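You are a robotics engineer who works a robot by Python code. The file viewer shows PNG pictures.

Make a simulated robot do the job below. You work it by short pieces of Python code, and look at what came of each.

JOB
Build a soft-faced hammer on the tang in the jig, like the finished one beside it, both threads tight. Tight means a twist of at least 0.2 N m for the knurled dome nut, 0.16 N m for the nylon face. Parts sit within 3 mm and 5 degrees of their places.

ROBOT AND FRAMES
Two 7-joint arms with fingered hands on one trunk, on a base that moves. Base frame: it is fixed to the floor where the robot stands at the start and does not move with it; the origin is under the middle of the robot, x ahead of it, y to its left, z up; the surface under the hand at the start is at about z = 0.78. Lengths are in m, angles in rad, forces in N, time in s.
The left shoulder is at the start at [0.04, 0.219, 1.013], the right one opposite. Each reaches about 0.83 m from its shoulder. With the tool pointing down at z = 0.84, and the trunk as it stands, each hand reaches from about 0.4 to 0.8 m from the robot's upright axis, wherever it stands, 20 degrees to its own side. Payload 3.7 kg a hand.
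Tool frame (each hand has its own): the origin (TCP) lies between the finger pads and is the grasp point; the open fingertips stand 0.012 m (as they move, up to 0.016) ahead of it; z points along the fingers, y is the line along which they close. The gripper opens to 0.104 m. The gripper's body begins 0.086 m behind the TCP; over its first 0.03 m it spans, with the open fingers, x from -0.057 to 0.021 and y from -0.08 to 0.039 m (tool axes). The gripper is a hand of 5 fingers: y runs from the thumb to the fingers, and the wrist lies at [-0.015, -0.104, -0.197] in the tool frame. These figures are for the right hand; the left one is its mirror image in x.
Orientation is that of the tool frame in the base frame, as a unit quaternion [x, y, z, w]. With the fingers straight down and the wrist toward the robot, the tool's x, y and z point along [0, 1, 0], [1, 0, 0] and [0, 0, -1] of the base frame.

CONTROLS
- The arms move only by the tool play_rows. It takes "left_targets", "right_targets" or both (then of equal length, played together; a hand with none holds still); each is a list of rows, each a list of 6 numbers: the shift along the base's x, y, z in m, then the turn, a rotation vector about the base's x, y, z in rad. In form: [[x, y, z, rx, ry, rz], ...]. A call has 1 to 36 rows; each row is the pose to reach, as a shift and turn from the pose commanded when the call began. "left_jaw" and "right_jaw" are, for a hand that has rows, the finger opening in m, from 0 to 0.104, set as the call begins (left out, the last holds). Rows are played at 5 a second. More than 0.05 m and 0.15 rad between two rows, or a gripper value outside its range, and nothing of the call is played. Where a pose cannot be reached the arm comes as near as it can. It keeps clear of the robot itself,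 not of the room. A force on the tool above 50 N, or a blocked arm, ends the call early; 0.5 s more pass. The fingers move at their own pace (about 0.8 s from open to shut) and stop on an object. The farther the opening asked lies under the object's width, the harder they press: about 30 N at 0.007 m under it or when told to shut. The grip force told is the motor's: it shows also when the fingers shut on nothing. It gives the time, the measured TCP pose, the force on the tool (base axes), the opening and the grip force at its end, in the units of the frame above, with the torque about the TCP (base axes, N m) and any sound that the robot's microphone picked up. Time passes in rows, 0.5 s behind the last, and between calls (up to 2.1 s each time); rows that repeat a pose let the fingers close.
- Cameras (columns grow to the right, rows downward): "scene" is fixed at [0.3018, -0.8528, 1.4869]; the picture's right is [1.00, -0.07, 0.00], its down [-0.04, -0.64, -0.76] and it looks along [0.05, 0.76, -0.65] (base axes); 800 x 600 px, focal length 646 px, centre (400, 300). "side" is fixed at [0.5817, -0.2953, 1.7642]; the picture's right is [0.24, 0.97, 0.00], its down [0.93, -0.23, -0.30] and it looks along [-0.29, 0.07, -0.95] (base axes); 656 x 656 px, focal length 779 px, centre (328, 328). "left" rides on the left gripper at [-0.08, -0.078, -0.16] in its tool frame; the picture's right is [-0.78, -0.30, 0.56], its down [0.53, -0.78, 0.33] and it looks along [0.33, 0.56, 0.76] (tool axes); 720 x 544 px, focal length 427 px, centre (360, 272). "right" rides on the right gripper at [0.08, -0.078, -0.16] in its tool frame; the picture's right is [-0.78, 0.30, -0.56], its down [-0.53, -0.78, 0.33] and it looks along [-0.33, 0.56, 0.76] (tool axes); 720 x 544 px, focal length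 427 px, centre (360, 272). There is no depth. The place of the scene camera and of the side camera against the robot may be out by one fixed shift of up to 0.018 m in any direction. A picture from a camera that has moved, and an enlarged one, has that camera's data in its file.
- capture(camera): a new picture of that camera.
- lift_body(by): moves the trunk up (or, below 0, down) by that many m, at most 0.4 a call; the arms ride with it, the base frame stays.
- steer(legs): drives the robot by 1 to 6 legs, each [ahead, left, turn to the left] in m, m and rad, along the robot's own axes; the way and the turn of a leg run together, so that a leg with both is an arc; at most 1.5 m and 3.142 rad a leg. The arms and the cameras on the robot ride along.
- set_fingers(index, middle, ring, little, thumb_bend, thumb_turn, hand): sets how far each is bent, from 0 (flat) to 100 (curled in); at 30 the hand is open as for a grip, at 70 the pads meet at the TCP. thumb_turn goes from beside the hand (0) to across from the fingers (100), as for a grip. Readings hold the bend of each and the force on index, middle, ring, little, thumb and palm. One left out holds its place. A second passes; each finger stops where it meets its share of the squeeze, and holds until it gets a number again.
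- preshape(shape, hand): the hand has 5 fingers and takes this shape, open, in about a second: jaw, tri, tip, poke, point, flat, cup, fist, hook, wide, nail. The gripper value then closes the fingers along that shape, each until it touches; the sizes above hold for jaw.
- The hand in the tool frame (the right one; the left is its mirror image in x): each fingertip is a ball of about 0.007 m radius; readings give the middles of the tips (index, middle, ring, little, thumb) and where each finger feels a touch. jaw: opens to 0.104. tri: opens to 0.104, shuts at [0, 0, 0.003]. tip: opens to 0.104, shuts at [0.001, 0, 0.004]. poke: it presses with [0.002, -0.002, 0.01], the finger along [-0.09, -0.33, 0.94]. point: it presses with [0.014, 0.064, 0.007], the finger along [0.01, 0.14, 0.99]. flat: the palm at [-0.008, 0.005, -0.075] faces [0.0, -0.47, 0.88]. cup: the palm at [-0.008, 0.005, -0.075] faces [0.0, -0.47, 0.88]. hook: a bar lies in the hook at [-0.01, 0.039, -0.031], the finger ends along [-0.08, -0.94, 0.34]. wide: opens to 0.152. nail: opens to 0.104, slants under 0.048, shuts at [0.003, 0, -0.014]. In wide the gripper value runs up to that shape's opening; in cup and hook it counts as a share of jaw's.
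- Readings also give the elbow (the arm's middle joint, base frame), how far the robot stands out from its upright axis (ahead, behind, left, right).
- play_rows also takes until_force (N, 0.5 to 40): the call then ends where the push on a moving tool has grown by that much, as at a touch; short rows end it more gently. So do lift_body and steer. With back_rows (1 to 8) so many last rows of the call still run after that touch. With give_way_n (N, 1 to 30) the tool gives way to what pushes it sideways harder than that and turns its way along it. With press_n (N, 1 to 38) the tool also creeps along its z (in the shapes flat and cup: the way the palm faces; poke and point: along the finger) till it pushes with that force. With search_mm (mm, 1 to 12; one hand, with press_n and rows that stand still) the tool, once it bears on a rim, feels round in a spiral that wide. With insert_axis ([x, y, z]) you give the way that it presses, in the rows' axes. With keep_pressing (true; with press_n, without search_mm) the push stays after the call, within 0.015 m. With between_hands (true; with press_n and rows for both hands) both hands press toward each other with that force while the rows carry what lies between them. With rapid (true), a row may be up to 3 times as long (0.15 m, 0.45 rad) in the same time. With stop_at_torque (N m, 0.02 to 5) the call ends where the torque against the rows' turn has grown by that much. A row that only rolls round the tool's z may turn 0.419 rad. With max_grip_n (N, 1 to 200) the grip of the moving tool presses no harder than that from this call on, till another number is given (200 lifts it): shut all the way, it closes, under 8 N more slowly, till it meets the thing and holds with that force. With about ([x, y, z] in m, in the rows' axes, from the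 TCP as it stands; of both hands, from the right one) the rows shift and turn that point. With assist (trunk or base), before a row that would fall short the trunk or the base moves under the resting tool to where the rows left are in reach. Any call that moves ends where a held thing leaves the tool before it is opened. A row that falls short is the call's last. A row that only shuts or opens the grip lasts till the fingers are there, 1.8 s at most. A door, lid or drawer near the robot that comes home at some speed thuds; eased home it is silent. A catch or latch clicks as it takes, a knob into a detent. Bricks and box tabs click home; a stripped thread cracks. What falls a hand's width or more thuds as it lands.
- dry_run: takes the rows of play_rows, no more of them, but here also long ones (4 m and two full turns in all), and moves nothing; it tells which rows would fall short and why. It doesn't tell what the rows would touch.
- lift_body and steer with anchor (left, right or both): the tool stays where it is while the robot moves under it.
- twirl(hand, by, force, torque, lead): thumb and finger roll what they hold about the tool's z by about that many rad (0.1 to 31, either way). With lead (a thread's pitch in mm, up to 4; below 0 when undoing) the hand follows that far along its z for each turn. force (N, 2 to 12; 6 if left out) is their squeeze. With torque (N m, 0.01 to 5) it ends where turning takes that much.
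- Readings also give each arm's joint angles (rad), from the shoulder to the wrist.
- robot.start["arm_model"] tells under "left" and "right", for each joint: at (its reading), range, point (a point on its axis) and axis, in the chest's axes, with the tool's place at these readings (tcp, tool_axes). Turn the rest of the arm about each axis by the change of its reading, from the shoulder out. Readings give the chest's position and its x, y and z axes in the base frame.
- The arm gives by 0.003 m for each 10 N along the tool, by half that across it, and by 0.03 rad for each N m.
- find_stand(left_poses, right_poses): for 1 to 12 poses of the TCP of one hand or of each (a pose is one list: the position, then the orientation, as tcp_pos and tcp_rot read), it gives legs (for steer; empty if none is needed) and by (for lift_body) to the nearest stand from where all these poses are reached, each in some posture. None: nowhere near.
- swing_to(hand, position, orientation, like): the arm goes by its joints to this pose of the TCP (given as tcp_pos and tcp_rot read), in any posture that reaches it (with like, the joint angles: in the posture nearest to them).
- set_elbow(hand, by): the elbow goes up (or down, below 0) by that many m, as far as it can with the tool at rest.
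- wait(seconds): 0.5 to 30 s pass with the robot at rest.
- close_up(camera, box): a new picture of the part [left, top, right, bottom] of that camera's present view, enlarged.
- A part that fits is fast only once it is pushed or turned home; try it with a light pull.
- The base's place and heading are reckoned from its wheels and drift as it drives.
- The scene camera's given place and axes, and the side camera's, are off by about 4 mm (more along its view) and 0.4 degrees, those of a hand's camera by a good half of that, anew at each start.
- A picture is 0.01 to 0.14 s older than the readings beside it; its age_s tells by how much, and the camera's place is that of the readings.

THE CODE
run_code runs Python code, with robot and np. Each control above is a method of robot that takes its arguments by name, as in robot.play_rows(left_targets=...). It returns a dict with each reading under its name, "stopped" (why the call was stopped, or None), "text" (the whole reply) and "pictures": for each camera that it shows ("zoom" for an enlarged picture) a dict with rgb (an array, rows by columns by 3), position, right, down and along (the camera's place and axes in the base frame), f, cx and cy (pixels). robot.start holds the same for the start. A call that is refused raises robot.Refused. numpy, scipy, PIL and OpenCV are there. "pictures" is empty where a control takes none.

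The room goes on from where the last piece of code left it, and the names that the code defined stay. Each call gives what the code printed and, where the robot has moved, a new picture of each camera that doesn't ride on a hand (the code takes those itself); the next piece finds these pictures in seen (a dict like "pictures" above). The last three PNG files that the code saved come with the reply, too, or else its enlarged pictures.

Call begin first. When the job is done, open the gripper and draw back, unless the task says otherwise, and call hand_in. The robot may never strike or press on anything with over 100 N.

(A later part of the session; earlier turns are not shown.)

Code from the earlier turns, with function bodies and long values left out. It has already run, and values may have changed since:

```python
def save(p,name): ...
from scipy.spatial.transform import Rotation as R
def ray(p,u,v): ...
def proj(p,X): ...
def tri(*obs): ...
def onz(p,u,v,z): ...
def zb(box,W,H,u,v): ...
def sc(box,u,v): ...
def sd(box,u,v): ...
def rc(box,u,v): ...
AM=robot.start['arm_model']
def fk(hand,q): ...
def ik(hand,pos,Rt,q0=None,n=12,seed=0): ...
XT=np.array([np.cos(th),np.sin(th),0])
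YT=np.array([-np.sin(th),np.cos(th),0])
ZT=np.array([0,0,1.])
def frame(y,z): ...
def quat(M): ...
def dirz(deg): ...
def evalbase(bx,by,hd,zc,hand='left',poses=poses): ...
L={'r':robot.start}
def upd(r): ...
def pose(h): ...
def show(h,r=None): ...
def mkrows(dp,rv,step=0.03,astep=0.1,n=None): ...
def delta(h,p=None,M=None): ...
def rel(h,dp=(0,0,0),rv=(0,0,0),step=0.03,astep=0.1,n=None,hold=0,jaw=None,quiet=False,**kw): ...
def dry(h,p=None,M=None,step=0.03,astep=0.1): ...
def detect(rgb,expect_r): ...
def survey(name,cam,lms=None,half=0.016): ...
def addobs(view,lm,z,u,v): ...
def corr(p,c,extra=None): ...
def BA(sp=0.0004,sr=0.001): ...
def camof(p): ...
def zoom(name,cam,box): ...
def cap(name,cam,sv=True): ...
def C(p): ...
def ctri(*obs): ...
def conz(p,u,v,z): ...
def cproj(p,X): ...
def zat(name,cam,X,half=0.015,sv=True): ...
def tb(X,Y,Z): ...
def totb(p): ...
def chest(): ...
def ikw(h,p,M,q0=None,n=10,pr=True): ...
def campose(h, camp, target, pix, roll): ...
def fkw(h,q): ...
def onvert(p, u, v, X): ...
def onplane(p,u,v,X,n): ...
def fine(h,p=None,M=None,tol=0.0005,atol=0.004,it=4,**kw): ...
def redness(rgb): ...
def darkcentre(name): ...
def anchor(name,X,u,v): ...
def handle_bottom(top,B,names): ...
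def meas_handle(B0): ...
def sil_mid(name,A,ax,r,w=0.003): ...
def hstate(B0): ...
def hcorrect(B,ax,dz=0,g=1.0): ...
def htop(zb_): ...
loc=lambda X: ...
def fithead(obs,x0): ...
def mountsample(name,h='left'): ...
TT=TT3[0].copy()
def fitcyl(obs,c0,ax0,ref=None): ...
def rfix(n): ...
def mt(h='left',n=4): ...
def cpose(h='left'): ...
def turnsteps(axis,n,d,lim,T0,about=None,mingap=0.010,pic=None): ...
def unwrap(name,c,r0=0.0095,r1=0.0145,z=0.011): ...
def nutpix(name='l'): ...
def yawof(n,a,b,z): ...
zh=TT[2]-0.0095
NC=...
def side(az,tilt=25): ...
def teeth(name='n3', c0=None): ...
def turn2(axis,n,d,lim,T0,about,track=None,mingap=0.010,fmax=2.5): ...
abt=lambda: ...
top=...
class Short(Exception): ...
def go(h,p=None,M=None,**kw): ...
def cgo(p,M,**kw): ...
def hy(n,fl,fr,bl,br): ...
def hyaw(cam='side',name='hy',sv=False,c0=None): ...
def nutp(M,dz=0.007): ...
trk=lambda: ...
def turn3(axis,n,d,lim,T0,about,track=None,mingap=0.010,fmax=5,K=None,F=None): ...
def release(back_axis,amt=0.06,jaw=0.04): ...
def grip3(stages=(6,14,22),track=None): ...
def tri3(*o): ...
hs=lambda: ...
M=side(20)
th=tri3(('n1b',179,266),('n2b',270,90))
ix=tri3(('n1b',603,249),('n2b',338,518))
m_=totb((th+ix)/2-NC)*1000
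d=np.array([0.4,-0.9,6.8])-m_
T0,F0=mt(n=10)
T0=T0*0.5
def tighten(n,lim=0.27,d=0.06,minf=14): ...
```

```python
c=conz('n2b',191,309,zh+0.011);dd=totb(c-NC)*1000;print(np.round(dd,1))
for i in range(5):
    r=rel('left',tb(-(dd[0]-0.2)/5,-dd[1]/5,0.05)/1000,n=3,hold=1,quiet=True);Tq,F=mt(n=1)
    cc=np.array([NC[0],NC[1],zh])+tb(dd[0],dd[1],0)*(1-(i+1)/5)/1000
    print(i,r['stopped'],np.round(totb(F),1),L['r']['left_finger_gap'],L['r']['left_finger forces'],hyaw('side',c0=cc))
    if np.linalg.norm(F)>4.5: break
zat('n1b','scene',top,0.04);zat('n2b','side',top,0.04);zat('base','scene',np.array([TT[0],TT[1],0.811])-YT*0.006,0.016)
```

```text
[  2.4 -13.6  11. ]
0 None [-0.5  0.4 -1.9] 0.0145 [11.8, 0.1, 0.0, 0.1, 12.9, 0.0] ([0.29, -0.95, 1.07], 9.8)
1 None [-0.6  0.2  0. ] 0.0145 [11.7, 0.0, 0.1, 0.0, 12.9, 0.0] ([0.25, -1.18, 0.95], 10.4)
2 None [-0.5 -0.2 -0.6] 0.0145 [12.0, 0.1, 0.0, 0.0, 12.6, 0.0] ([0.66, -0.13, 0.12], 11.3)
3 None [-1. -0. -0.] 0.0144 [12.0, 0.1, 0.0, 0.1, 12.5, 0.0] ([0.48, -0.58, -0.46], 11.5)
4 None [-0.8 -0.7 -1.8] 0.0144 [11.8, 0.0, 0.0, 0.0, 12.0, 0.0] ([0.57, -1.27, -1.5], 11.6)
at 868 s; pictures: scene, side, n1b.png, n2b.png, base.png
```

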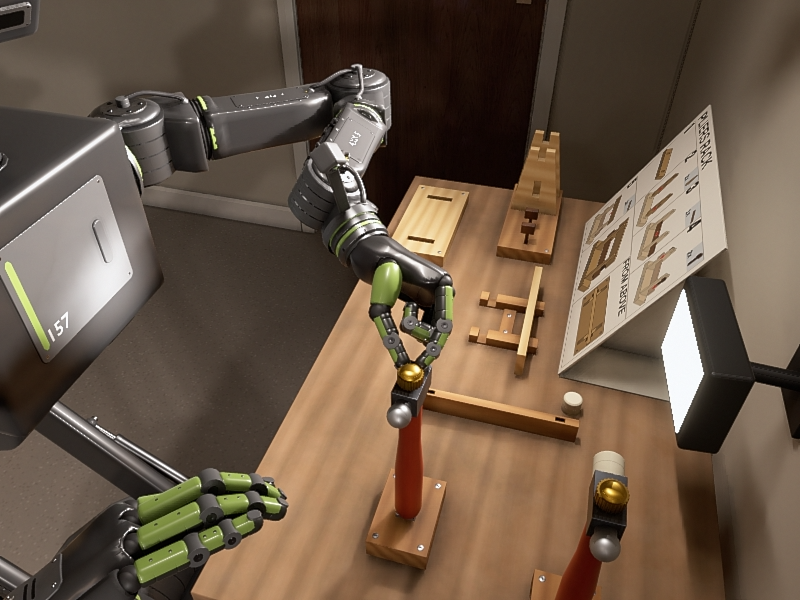

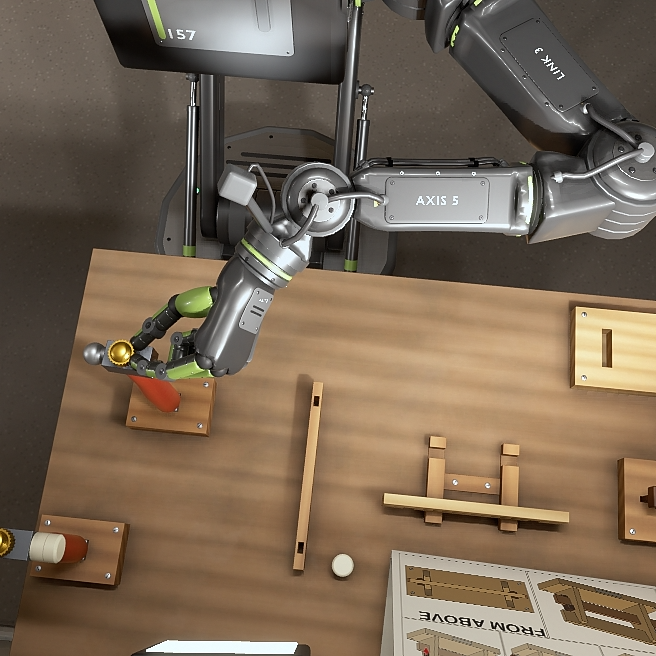

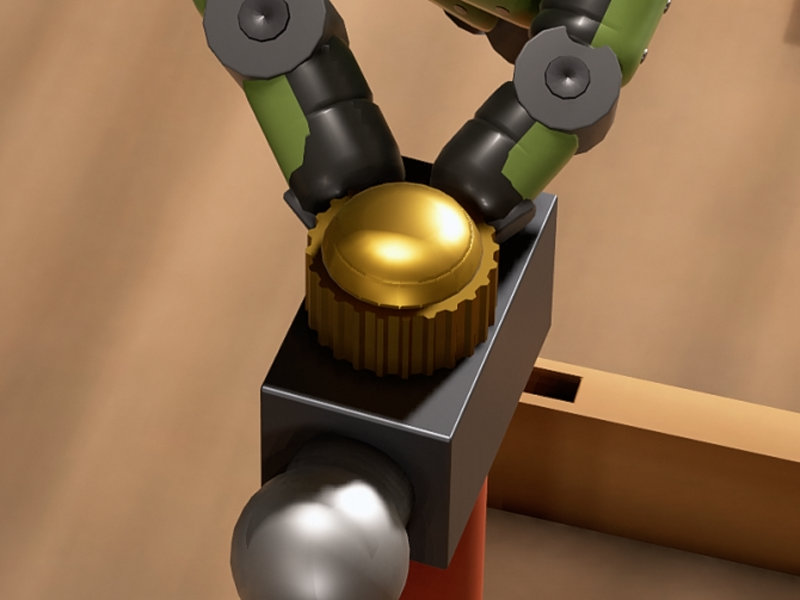

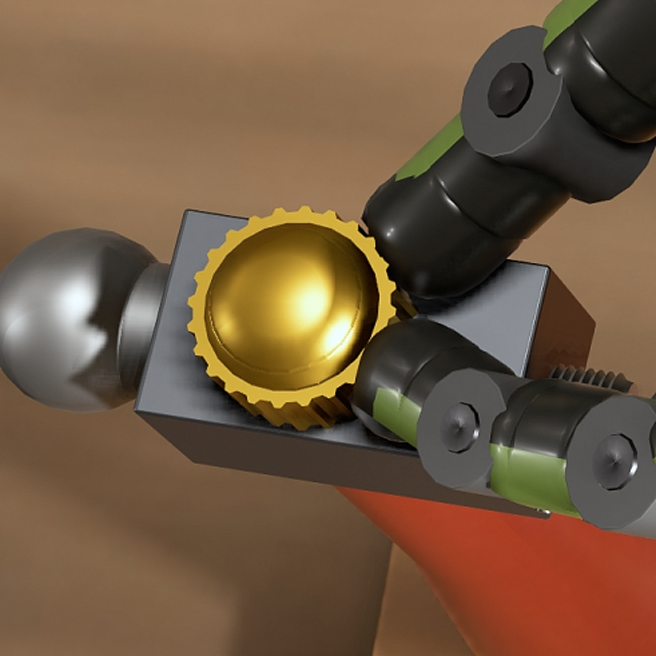

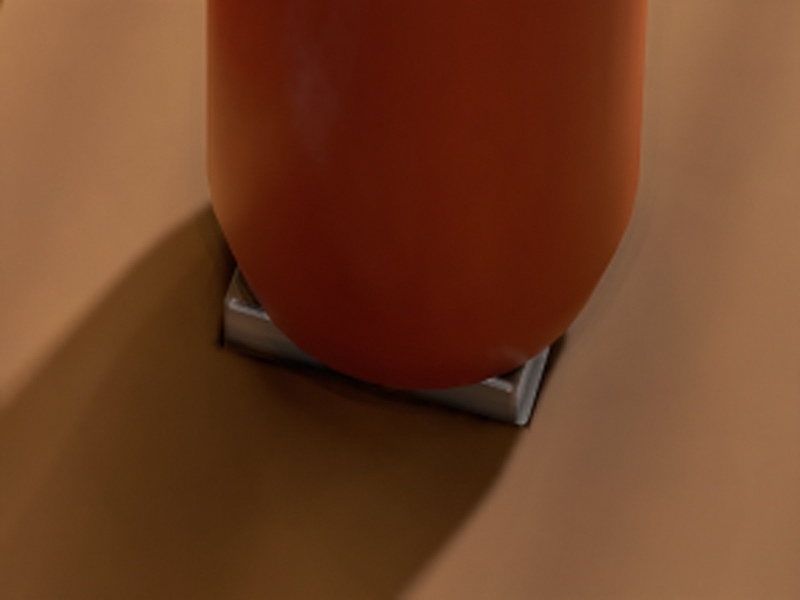

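```python
rel('left',tb(0,0.001,-0.0003),hold=4,n=1,jaw=0.0,max_grip_n=5,quiet=True)
rel('left',[0,0,0.001],hold=5,n=2,jaw=0.04)
M=side(5);go('left',nutp(M)-M[:,2]*0.04+[0,0,0.015],M)
print(teeth(),hyaw('side'),hyaw('scene'))
print('TT',totb(TT),'right',totb(pose('right')[0]),totb(pose('right')[1][:,2]),totb(pose('right')[1][:,0]))
print(np.array(AM['right']['range']).T)
def rside(a,tilt=0):
    z=np.cos(np.radians(a))*XT+np.sin(np.radians(a))*YT;y=np.cross(z,ZT);z=z*np.cos(np.radians(tilt))-ZT*np.sin(np.radians(tilt));return frame(y,z)
qr=np.array(L['r']['right_joint angles'])
for a in (60,75,90,105):
    M=rside(a);print('a',a);ikw('right',np.array([NC[0],NC[1],0.965])-M[:,2]*0.003,M,q0=qr,n=6)
zat('n1b','scene',np.array([NC[0],NC[1],0.95]),0.07);zat('n3b','right',np.array([NC[0],NC[1],0.97]),0.07)
```

```text
left t 871.9 stop: None | pos [ 0.3457 -0.4179  1.0376] rot [0.632, 0.559, -0.4, 0.359] F [-0.4, -0.6, 0.5] Tq [-0.01, 0.02, 0.0] gap 0.0405 grip 0.0 ff [0.0, 0.1, 0.0, 0.0, 0.0, 0.0] q [1.562, 0.759, -1.477, 2.196, 0.565, -0.874, 2.452] elb [0.3054, 0.0674, 1.0837]
left t 872.8 stop: None | pos [ 0.3515 -0.3962  1.0684] rot [0.671, 0.509, -0.427, 0.329] F [0.4, -0.6, -0.1] Tq [-0.01, 0.01, -0.04] gap 0.0405 grip 0.0 ff [0.1, 0.1, 0.1, 0.0, 0.0, 0.0] q [1.679, 0.876, -1.511, 2.129, 0.897, -0.616, 2.164] elb [0.2907, 0.1059, 1.1079]
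(np.float64(0.2), np.float64(0.0), 4.47, np.float64(0.287)) ([0.38, 0.25, -1.4], 17.0) ([0.46, 0.07, -1.49], 14.7)
TT [ 0.4704 -0.2927  1.0377] right [ 0.4077 -0.512   1.0459] [ 0.7377  0.4324 -0.5185] [-0.6586  0.6298 -0.4118]
[[-1.1519 -0.4014 -2.5656  0.0349 -2.8623 -2.0071 -3.002 ]
 [ 2.9671  2.5656  2.5656  2.5133  2.8623  2.0071  3.002 ]]
a 60
[ 0.67  0.79 -1.1   2.27  2.69  0.89 -0.24] m0.18 elb(tb) [ 0.18 -0.69  0.91] wr [ 0.28 -0.41  0.95]
a 75
[ 0.39  0.71 -0.64  2.16  0.21 -0.43  2.17] m0.35 elb(tb) [ 0.13 -0.67  0.86] wr [ 0.32 -0.46  0.95]
a 90
[ 0.74  0.91 -1.    1.98  1.18 -0.06  1.48] m0.53 elb(tb) [ 0.17 -0.71  0.94] wr [ 0.37 -0.49  0.95]
a 105
[ 1.34  0.93 -1.7   1.76  0.51  0.42  2.38] m0.62 elb(tb) [ 0.23 -0.71  1.04] wr [ 0.42 -0.51  0.95]
at 873 s; pictures: scene, side, n1b.png, n3b.png
```

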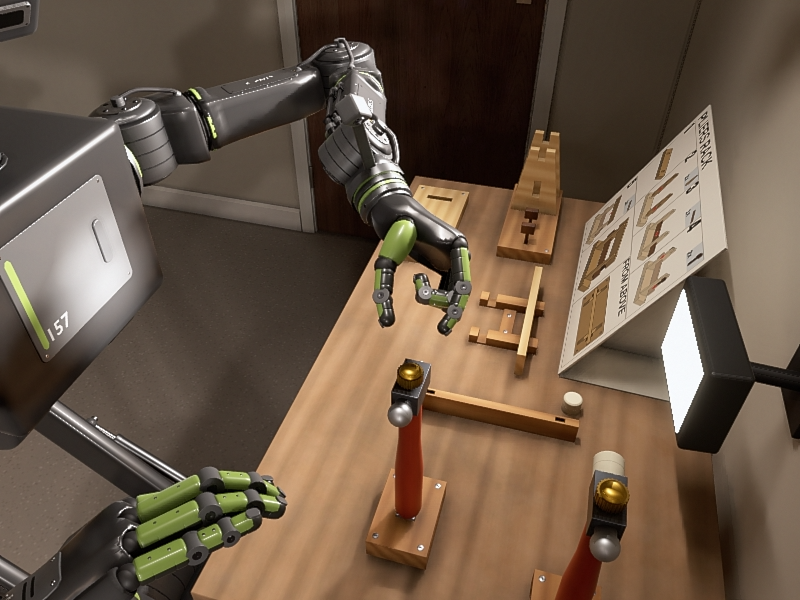

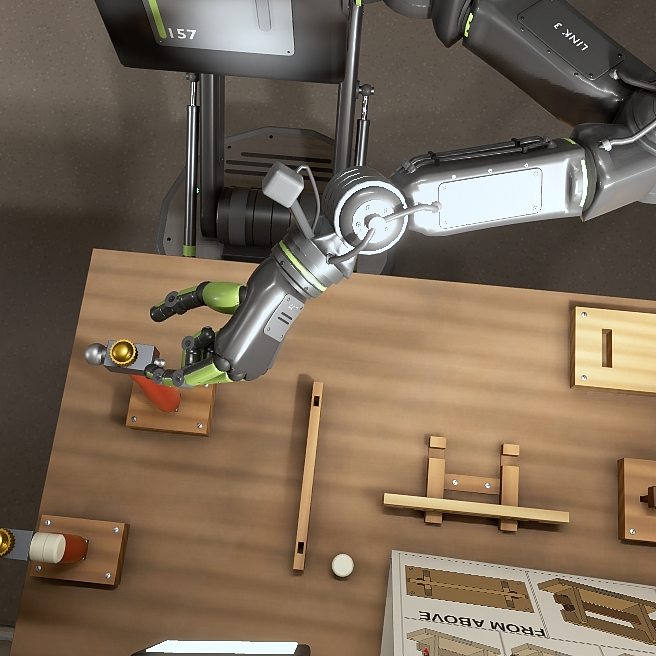

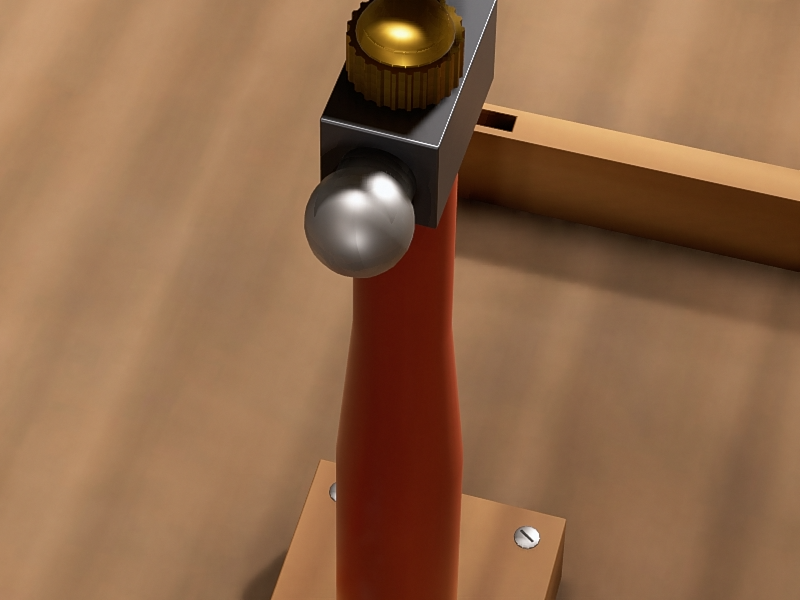

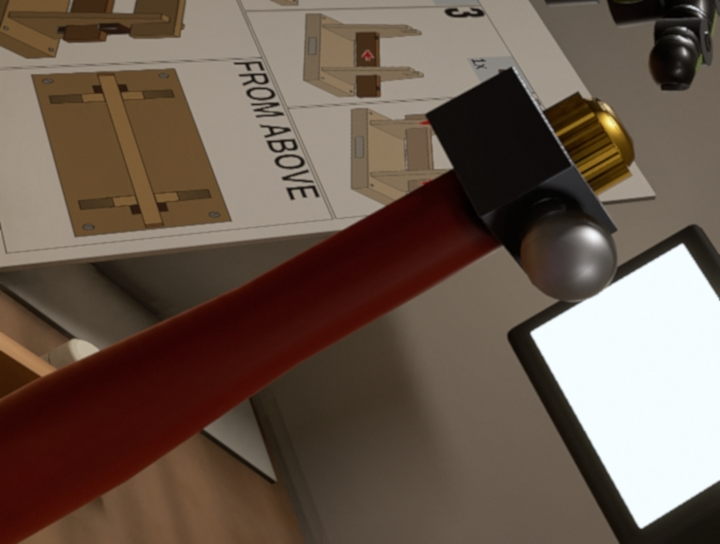

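```python
MR=rside(98);HG=np.array([NC[0],NC[1],0.970])+tb(0.0003,0,0)
pre=HG-MR[:,2]*0.14+[0,0,0.03]
print(totb(pre))
dry('right',pre,MR)
p0,M0r=pose('right');dp,rv=delta('right',pre,MR);q=qr.copy()
for s in np.linspace(0,1,11):
    Ms=R.from_rotvec(rv*s).as_matrix()@M0r;ps=p0+dp*s;so=ikw('right',ps,Ms,q0=q,n=1,pr=False)
    if so:
        q=so[0];P,_,pts=fkw('right',q);print(round(s,1),np.round(q,2),'elb',np.round(totb(pts[3]),2),'wr',np.round(totb(pts[5]),2),'cam',np.round(totb(ps+Ms@[0.08,-0.078,-0.16]),2))
    else: print(s,'none')
```

```text
[ 0.4896 -0.4308  1.    ]
every row is in reach
right fingertips at the last pose, as now bent (base frame): [[0.37, -0.582, 1.006], [0.371, -0.581, 0.989], [0.37, -0.585, 0.972], [0.364, -0.603, 0.957], [0.255, -0.559, 1.0]]
0.0 [ 0.75  1.82 -0.92  2.22  0.67  0.44  0.5 ] elb [-0.01 -0.79  1.14] wr [ 0.26 -0.67  1.08] cam [ 0.23 -0.58  1.04]
0.1 [ 0.66  1.76 -0.8   2.18  0.56  0.41  0.81] elb [ 0.01 -0.79  1.13] wr [ 0.27 -0.67  1.08] cam [ 0.24 -0.58  1.05]
0.2 [ 0.56  1.69 -0.68  2.13  0.37  0.39  1.17] elb [ 0.03 -0.79  1.12] wr [ 0.29 -0.67  1.07] cam [ 0.25 -0.57  1.07]
0.3 [ 0.55  1.6  -0.62  2.07  0.09  0.39  1.62] elb [ 0.04 -0.79  1.09] wr [ 0.31 -0.67  1.07] cam [ 0.27 -0.57  1.08]
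0.4 [ 0.63  1.5  -0.66  2.02 -0.14  0.41  2.01] elb [ 0.06 -0.79  1.07] wr [ 0.33 -0.67  1.06] cam [ 0.29 -0.58  1.1 ]
0.5 [ 0.7   1.43 -0.73  1.96 -0.26  0.45  2.29] elb [ 0.08 -0.79  1.05] wr [ 0.34 -0.67  1.05] cam [ 0.31 -0.58  1.1 ]
0.6 [ 0.76  1.36 -0.8   1.9  -0.3   0.49  2.5 ] elb [ 0.09 -0.78  1.04] wr [ 0.36 -0.66  1.04] cam [ 0.33 -0.58  1.11]
0.7 [ 0.81  1.3  -0.85  1.84 -0.31  0.52  2.67] elb [ 0.11 -0.78  1.03] wr [ 0.38 -0.66  1.03] cam [ 0.36 -0.59  1.11]
0.8 [ 0.84  1.25 -0.9   1.79 -0.29  0.55  2.81] elb [ 0.12 -0.77  1.02] wr [ 0.39 -0.65  1.02] cam [ 0.38 -0.59  1.1 ]
0.9 [ 0.86  1.2  -0.95  1.74 -0.26  0.57  2.95] elb [ 0.13 -0.76  1.01] wr [ 0.4  -0.65  1.  ] cam [ 0.41 -0.6   1.09]
1.0 [ 0.95  1.17 -1.1   1.69 -0.12  0.59  3.  ] elb [ 0.15 -0.76  1.01] wr [ 0.41 -0.64  0.99] cam [ 0.43 -0.6   1.08]
at 873 s; pictures: scene, side
```

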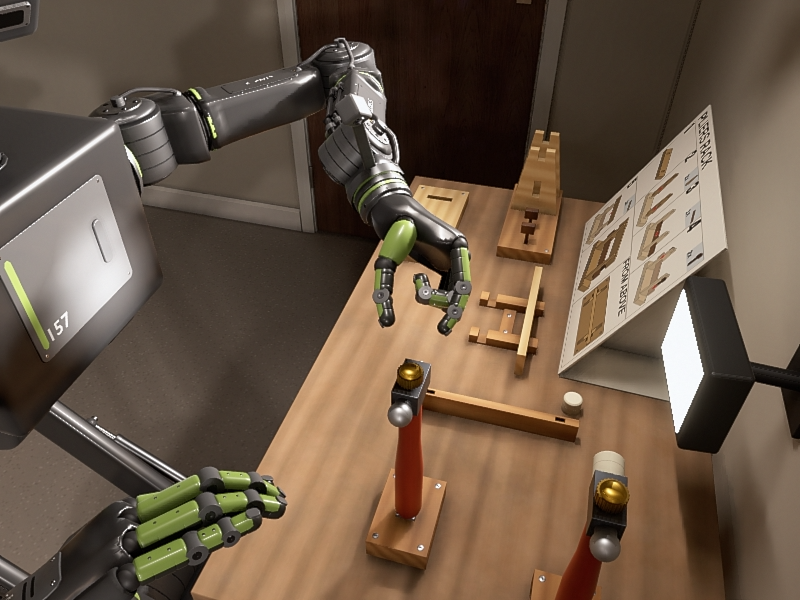

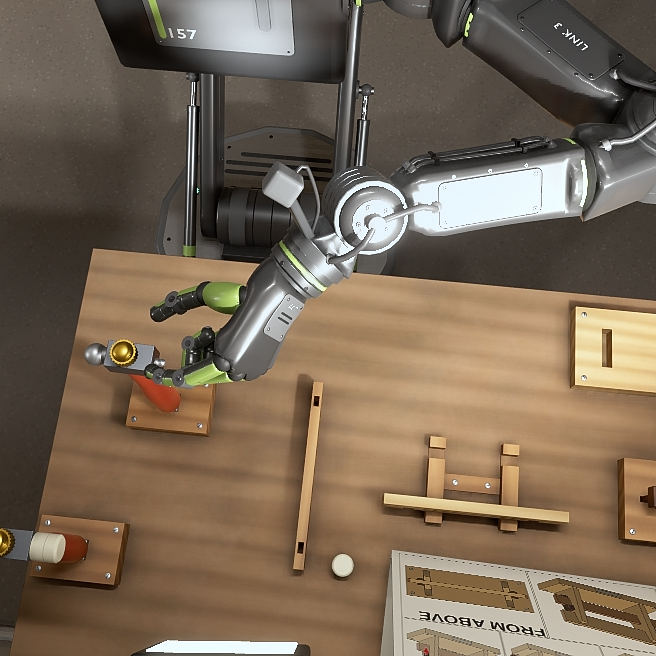

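```python
upd(robot.preshape(shape='tri',hand='right'))
rel('right',hold=3,n=1,jaw=0.05,quiet=True)
go('right',pre,MR,astep=0.09)
print(L['r']['right_fingertips'],L['r']['chest position']);show('left')
dry('right',HG-MR[:,2]*0.003,MR)
cap('rc','right')
```

```text
right t 880.7 stop: None | pos [ 0.3134 -0.573   1.0006] rot [0.551, 0.443, 0.548, -0.447] F [0.1, 0.5, 1.0] Tq [-0.02, -0.01, 0.0] gap 0.0483 grip 0.1 ff [0.0, 0.0, 0.0, 0.0, 0.0, 0.1] q [-1.028, 2.176, 0.454, 1.696, 1.014, 0.859, 2.201] elb [-0.062, -0.7557, 1.1618]
[[0.0073, 0.0314, 0.0044], [-0.0086, 0.0321, 0.0038], [-0.0252, -0.0068, -0.0556], [-0.0358, -0.008, -0.062], [0.0002, -0.0328, 0.003]] [-0.1047, -0.2349, 1.0815]
left t 880.7 stop: None | pos [ 0.3522 -0.3969  1.0685] rot [0.67, 0.51, -0.428, 0.329] F [-0.7, 0.4, 0.2] Tq [0.01, -0.03, 0.0] gap 0.0405 grip 0.1 ff [0.1, 0.1, 0.1, 0.0, 0.0, 0.0] q [1.689, 0.874, -1.51, 2.129, 0.906, -0.621, 2.164] elb [0.2867, 0.1049, 1.114]
every row is in reach
right fingertips at the last pose, as now bent (base frame): [[0.372, -0.44, 0.978], [0.372, -0.44, 0.961], [0.322, -0.491, 0.945], [0.32, -0.497, 0.934], [0.309, -0.428, 0.969]]
Traceback (most recent call last):
  File "code151", line 6, in <module>
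    cap('rc','right')
    ~~~^^^^^^^^^^^^^^
  File "code20", line 10, in cap
    p=dict(robot.capture(camera=cam)['pictures'][cam]);p['cam']=cam; P[name]=p
                                                                     ~^^^^^^
IndexError: only integers, slices (`:`), ellipsis (`...`), numpy.newaxis (`None`) and integer or boolean arrays are valid indices
at 881 s; pictures: scene, side
```

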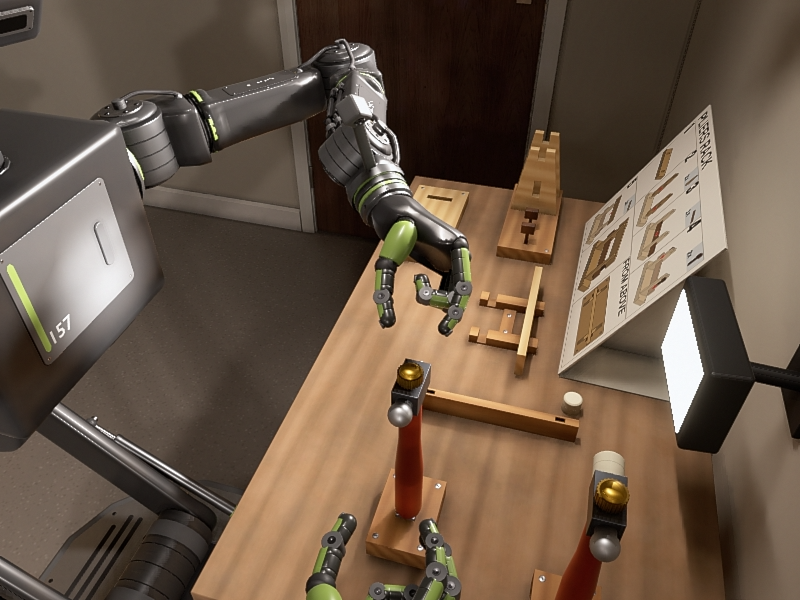

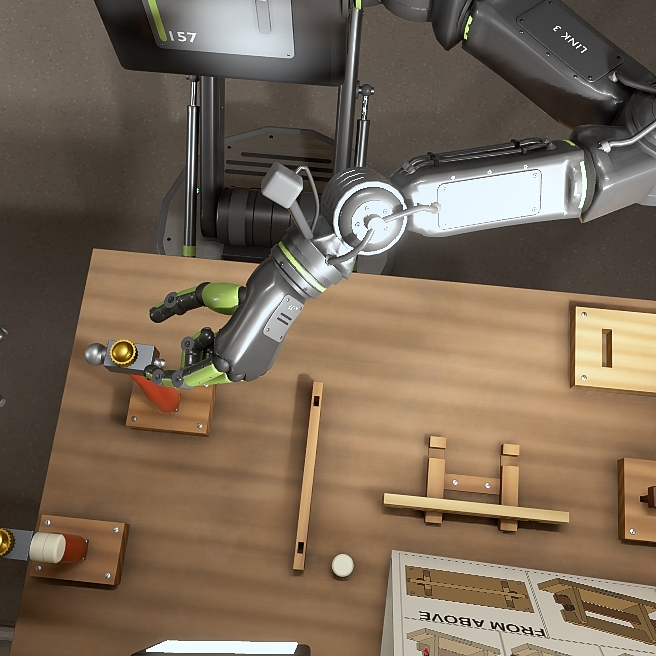

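```python
P={}
print(teeth(),hyaw('side'),hyaw('scene'))
cap('rc','right')
```

```text
(np.float64(0.2), np.float64(0.0), 4.47, np.float64(0.287)) ([0.38, 0.24, -1.4], 16.9) ([0.47, 0.07, -1.47], 15.1)
at 881 s; pictures: rc.png
```

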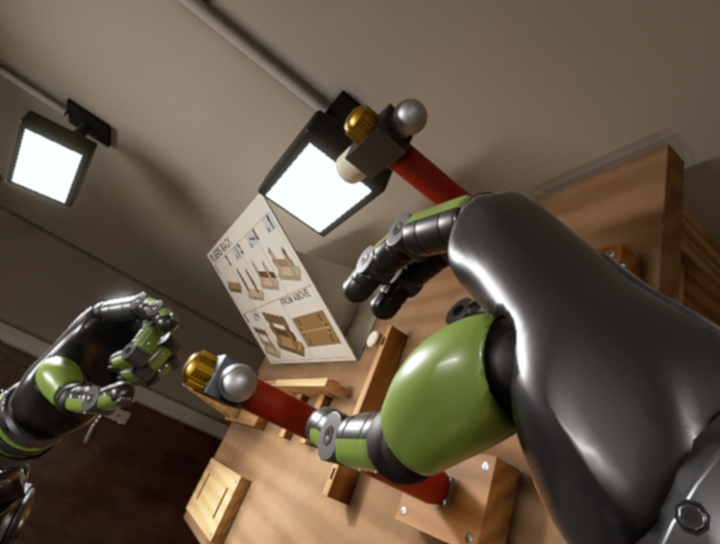

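```python
HG=np.array([NC[0],NC[1],0.966])+tb(0.0003,0,0)
go('right',HG-MR[:,2]*0.085,MR,step=0.015)
go('right',HG-MR[:,2]*0.03,MR,step=0.005,until_force=3)
zat('n1b','scene',HG,0.06);zat('n2b','side',HG-YT*0.02,0.06);cap('rc','right')
```

```text
right t 882.1 stop: None | pos [ 0.3237 -0.5186  0.9657] rot [0.55, 0.449, 0.547, -0.443] F [0.2, 0.2, 0.4] Tq [0.02, -0.01, 0.03] gap 0.0483 grip 0.1 ff [0.0, 0.0, 0.0, 0.0, 0.0, 0.0] q [-1.155, 2.292, 0.482, 1.768, 1.253, 0.853, 1.909] elb [-0.0244, -0.7423, 1.1592]
right t 884.9 stop: None | pos [ 0.3343 -0.4654  0.9658] rot [0.548, 0.446, 0.55, -0.446] F [-0.4, -0.7, -0.3] Tq [0.01, 0.03, -0.02] gap 0.0483 grip 0.0 ff [0.0, 0.0, 0.1, 0.0, 0.1, 0.1] q [-1.161, 2.417, 0.497, 1.85, 1.492, 0.843, 1.723] elb [0.0064, -0.7255, 1.1657]
at 885 s; pictures: scene, side, n1b.png, n2b.png, rc.png
```

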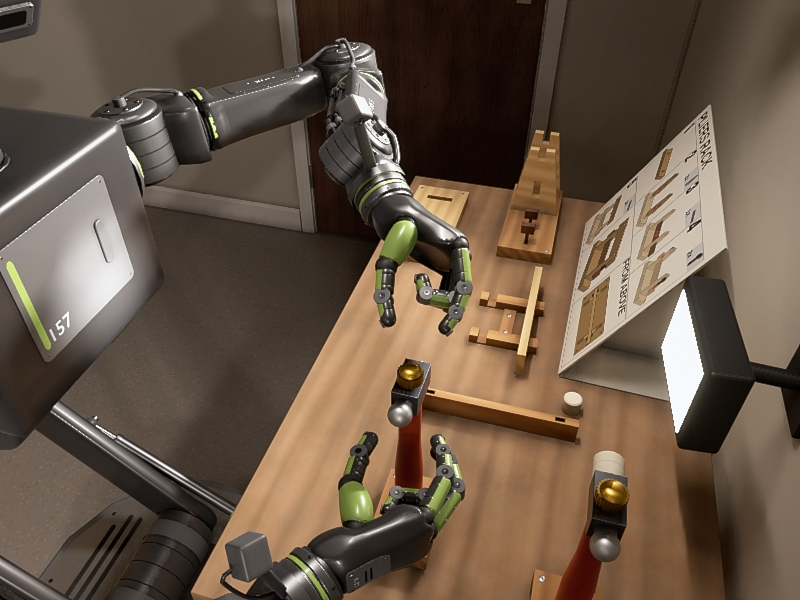

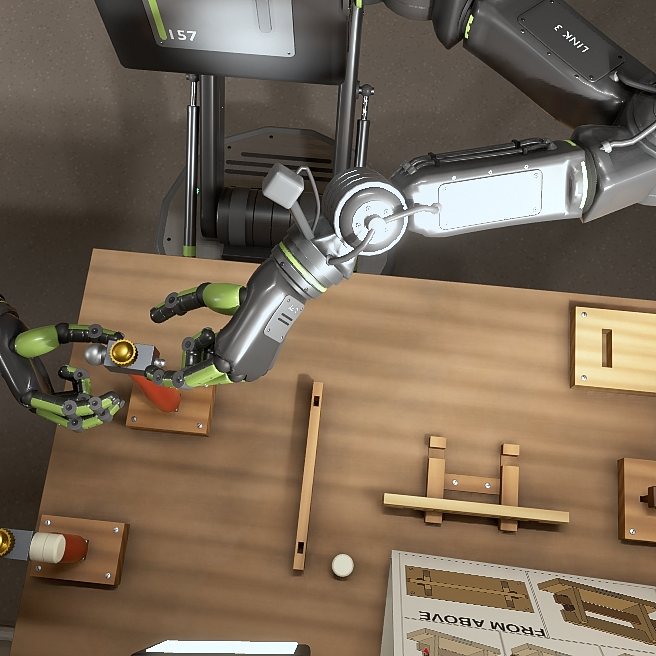

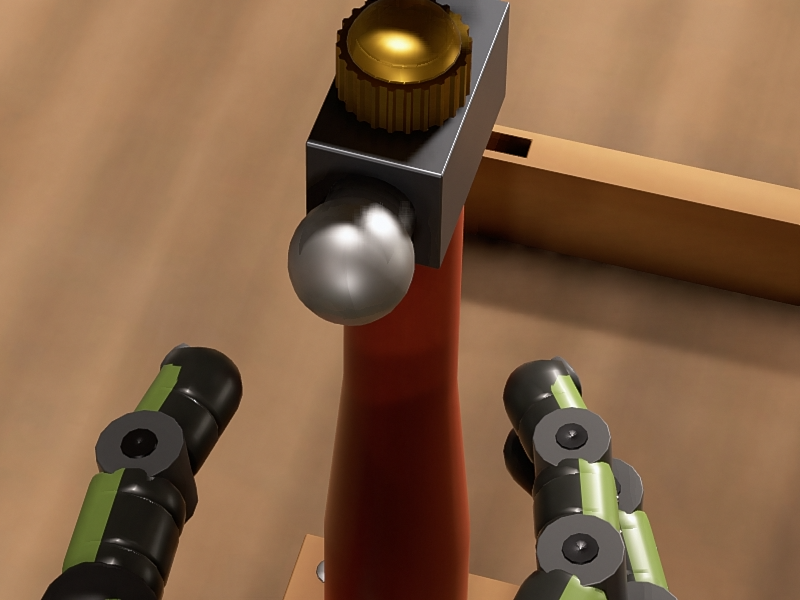

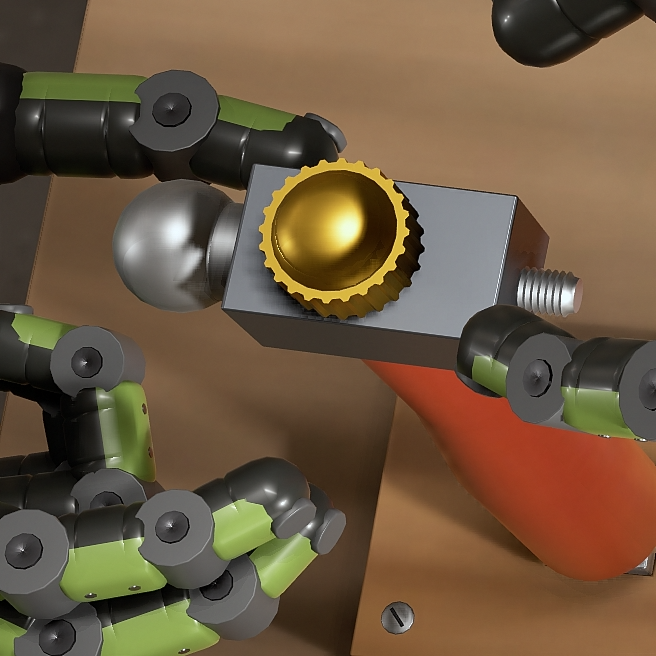

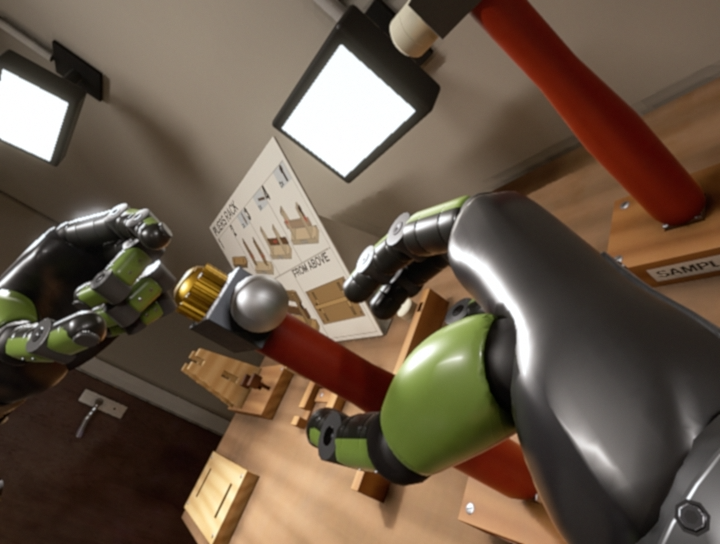

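```python
th=tri3(('n1b',204,383),('n2b',305,152));ix=tri3(('n1b',540,395),('n2b',272,494))
pr,Mr=pose('right');ft=np.array(L['r']['right_fingertips'])
print(np.round(totb(th-HG)*1000,1),np.round(totb(ix-HG)*1000,1));print(np.round(totb(pr+Mr@ft[4]-HG)*1000,1),np.round(totb(pr+Mr@ft[0]-HG)*1000,1))
r=upd(robot.set_elbow(hand='right',by=-0.08));show('right')
dry('right',HG-MR[:,2]*0.002,MR)
zat('n1b','scene',HG,0.06);zat('n2b','side',HG-YT*0.02,0.06)
```

```text
[-31.5 -30.2   0.3] [ 33.2 -21.6   9.1]
[-29.7 -32.5  -0.1] [ 33.6 -22.    7.2]
right t 885.4 stop: None | pos [ 0.3343 -0.4652  0.9657] rot [0.548, 0.445, 0.549, -0.447] F [0.6, -0.4, 0.3] Tq [-0.03, -0.01, 0.01] gap 0.0483 grip 0.0 ff [0.1, 0.0, 0.0, 0.0, 0.1, 0.0] q [-1.161, 2.417, 0.497, 1.85, 1.492, 0.843, 1.723] elb [0.0064, -0.7255, 1.1657]
every row is in reach
right fingertips at the last pose, as now bent (base frame): [[0.374, -0.439, 0.974], [0.374, -0.439, 0.957], [0.324, -0.489, 0.941], [0.321, -0.495, 0.93], [0.311, -0.426, 0.966]]
at 885 s; pictures: scene, side, n1b.png, n2b.png
```

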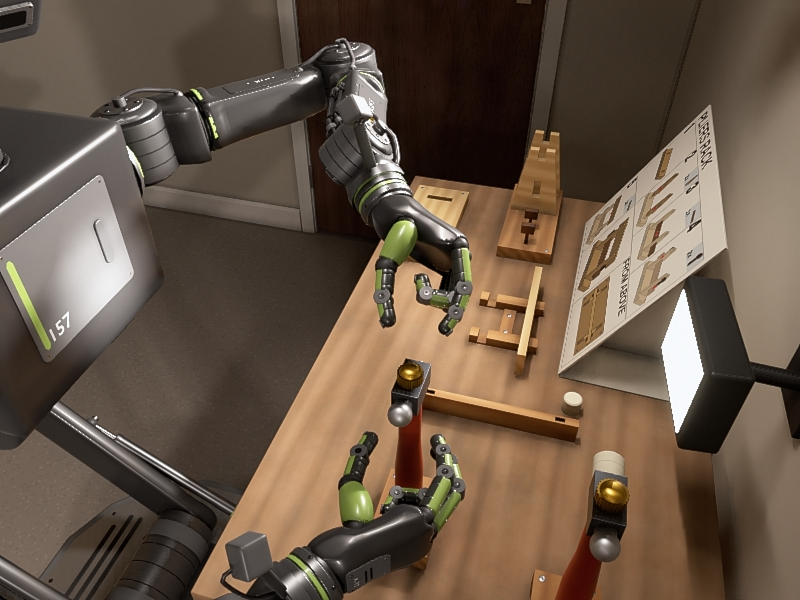

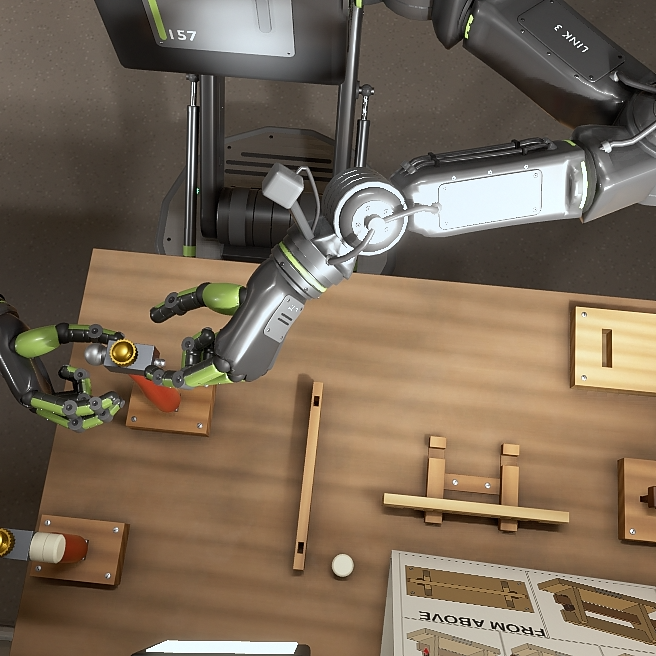

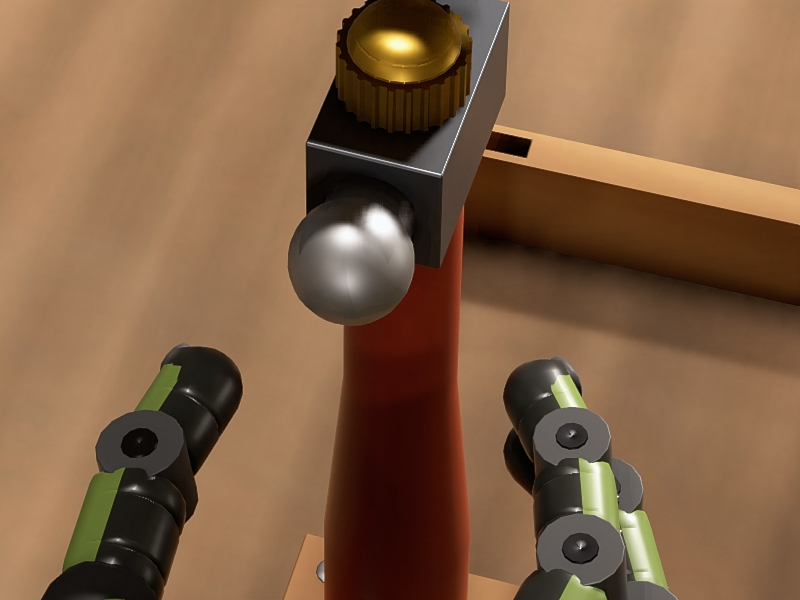

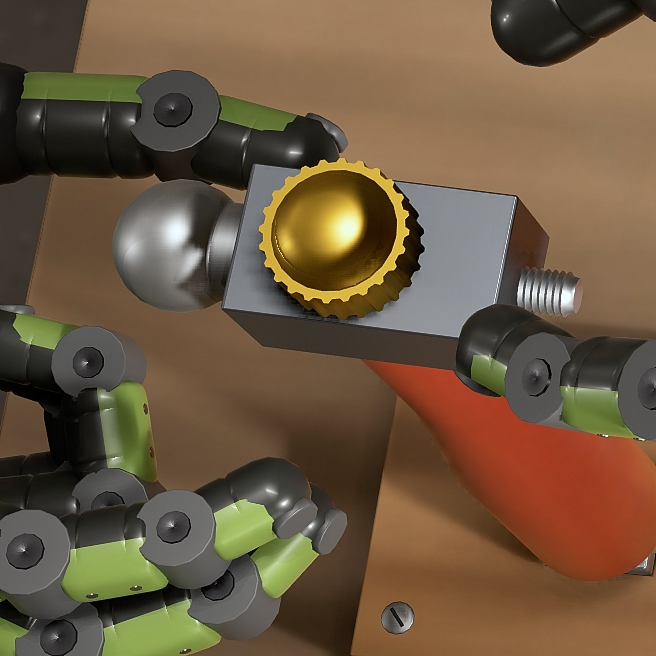

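```python
rel('right',tb(-0.85,26.7,0)/1000,step=0.004,hold=1,until_force=3)
zat('n1b','scene',HG,0.06);zat('n2b','side',HG-YT*0.02,0.06);zat('n3b','right',HG,0.05)
```

```text
right t 887.3 stop: None | pos [ 0.3441 -0.4389  0.9661] rot [0.548, 0.446, 0.549, -0.447] F [-0.6, -0.2, 0.0] Tq [-0.01, -0.03, -0.02] gap 0.0483 grip 0.1 ff [0.0, 0.0, 0.0, 0.1, 0.1, 0.0] q [-1.157, 2.513, 0.478, 1.864, 1.62, 0.883, 1.648] elb [0.0354, -0.7043, 1.1735]
at 887 s; pictures: scene, side, n1b.png, n2b.png, n3b.png
```

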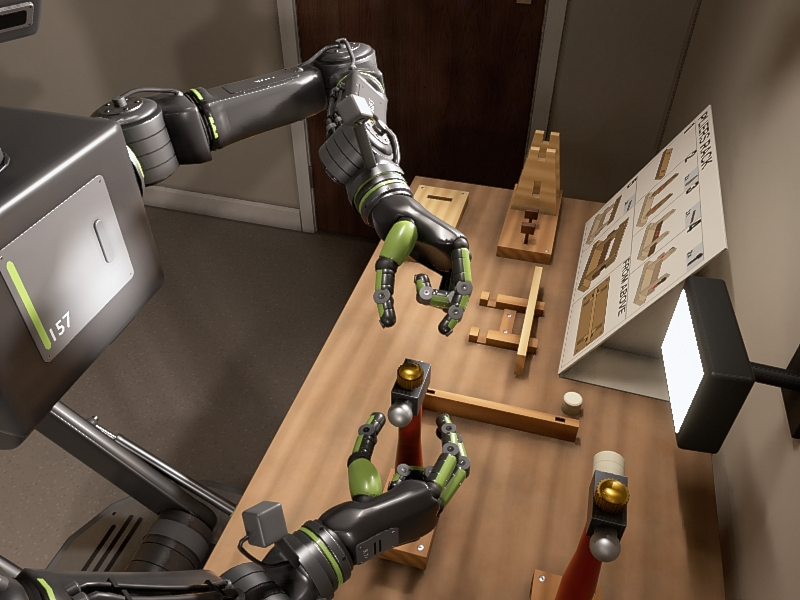

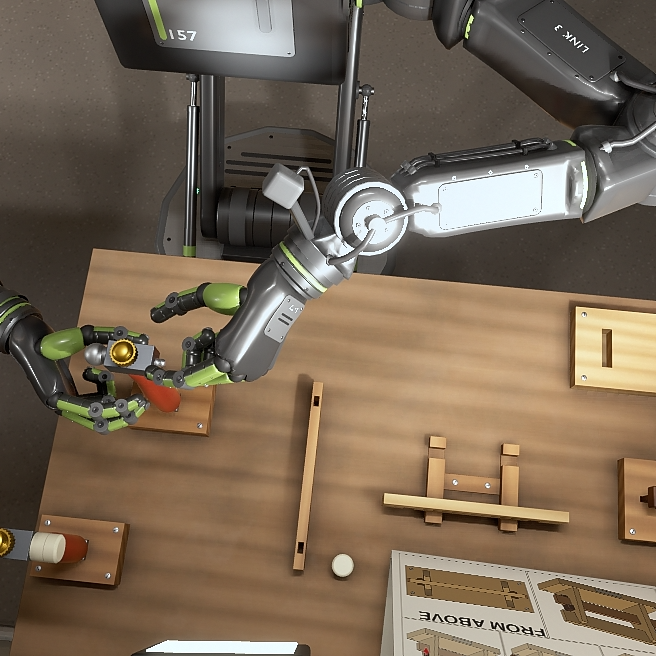

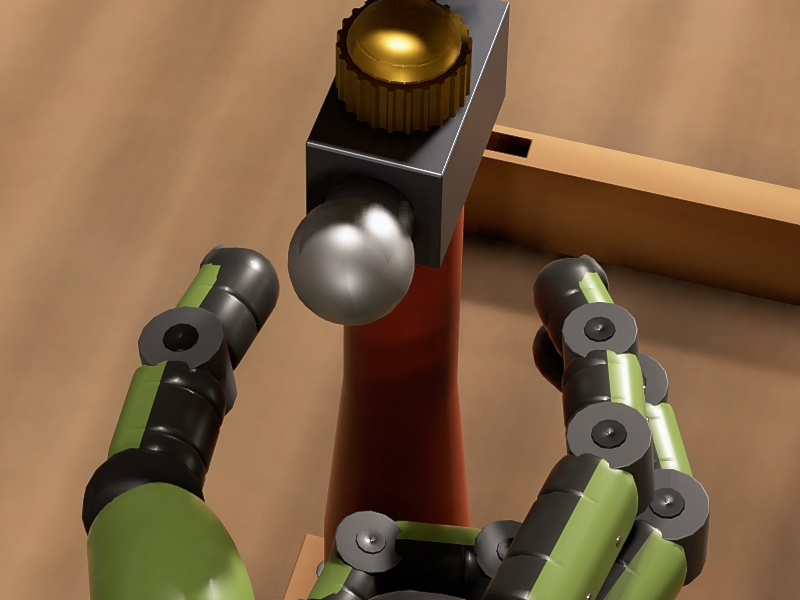

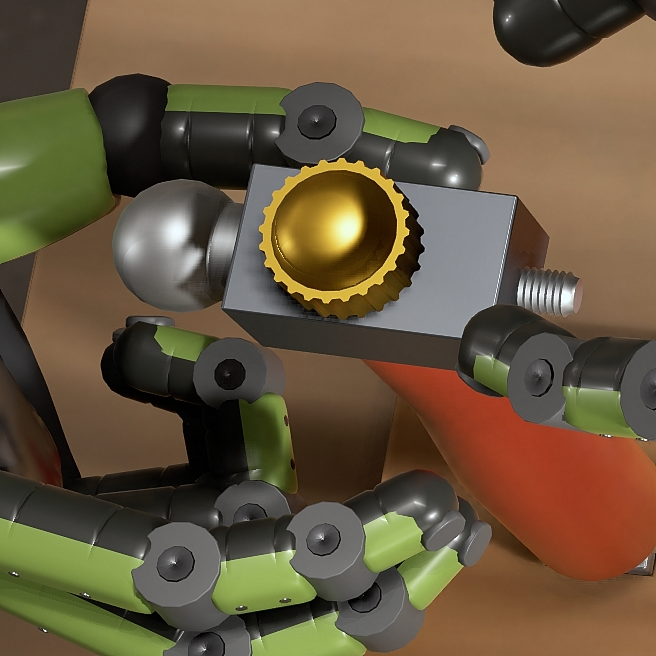

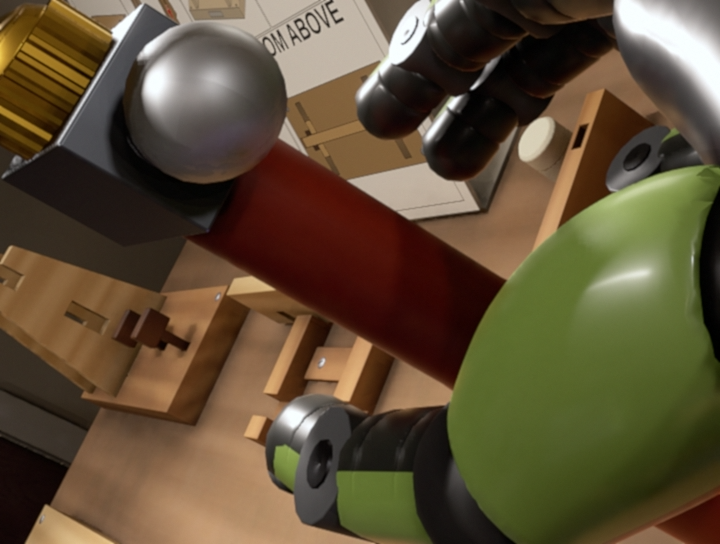

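```python
th=tri3(('n1b',241,283),('n2b',445,163));ix=tri3(('n1b',570,292),('n2b',418,505));m_=totb((th+ix)/2-HG)*1000
print(np.round(totb(th-HG)*1000,1),np.round(totb(ix-HG)*1000,1),m_)
d=np.array([0.2-m_[0],0.5-m_[1],0]);print(d)
if np.abs(d).max()>0.7: rel('right',tb(*d)/1000,n=2,hold=1)
rel('right',hold=4,n=1,jaw=0.032,quiet=True)
for g in (4,8,14):
    r=rel('right',hold=10,n=1,jaw=0.0,max_grip_n=g,quiet=True);Tq,F=mt('right',n=2);r=L['r']
    print(g,r['stopped'],np.round(totb(F),1),r['right_finger_gap'],r['right_finger forces'],np.round(np.array(r['right_fingertips'])[[0,1,4]]*1000,1).tolist(),teeth()[:3],hyaw('side')[0])
    if np.linalg.norm(F)>2.5: break
zat('n1b','scene',HG,0.06);zat('n2b','side',HG-YT*0.02,0.06);zat('n3b','right',HG,0.05)
```

```text
[-32.3  -4.4  -0.3] [32.6  4.5  8.6] [0.1301 0.0534 4.1218]
[0.0699 0.4466 0.    ]
4 None [-0.1 -0.3  0.1] 0.0145 [3.2, 1.8, 0.0, 0.1, 5.0, 0.0] [[8.8, 16.3, 4.9], [-9.7, 16.1, 4.0], [-0.1, -17.9, 5.0]] (np.float64(0.0), np.float64(0.2), 5.13) [0.22, 0.36, -0.77]
8 None [-0.3  0.   0. ] 0.0146 [4.9, 3.8, 0.1, 0.1, 8.8, 0.1] [[8.8, 15.3, 4.7], [-7.5, 16.0, 4.0], [0.2, -18.2, 2.8]] (np.float64(0.2), np.float64(-0.2), 5.61) [0.42, -0.08, -0.28]
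14 None [-0.2  0.3  0.3] 0.0156 [7.8, 6.5, 0.1, 0.1, 14.5, 0.0] [[8.1, 15.0, 3.7], [-9.4, 15.5, 3.4], [1.3, -16.9, 2.6]] (np.float64(0.6), np.float64(-1.2), 5.91) [0.73, -0.93, 0.06]
at 900 s; pictures: scene, side, n1b.png, n2b.png, n3b.png
```

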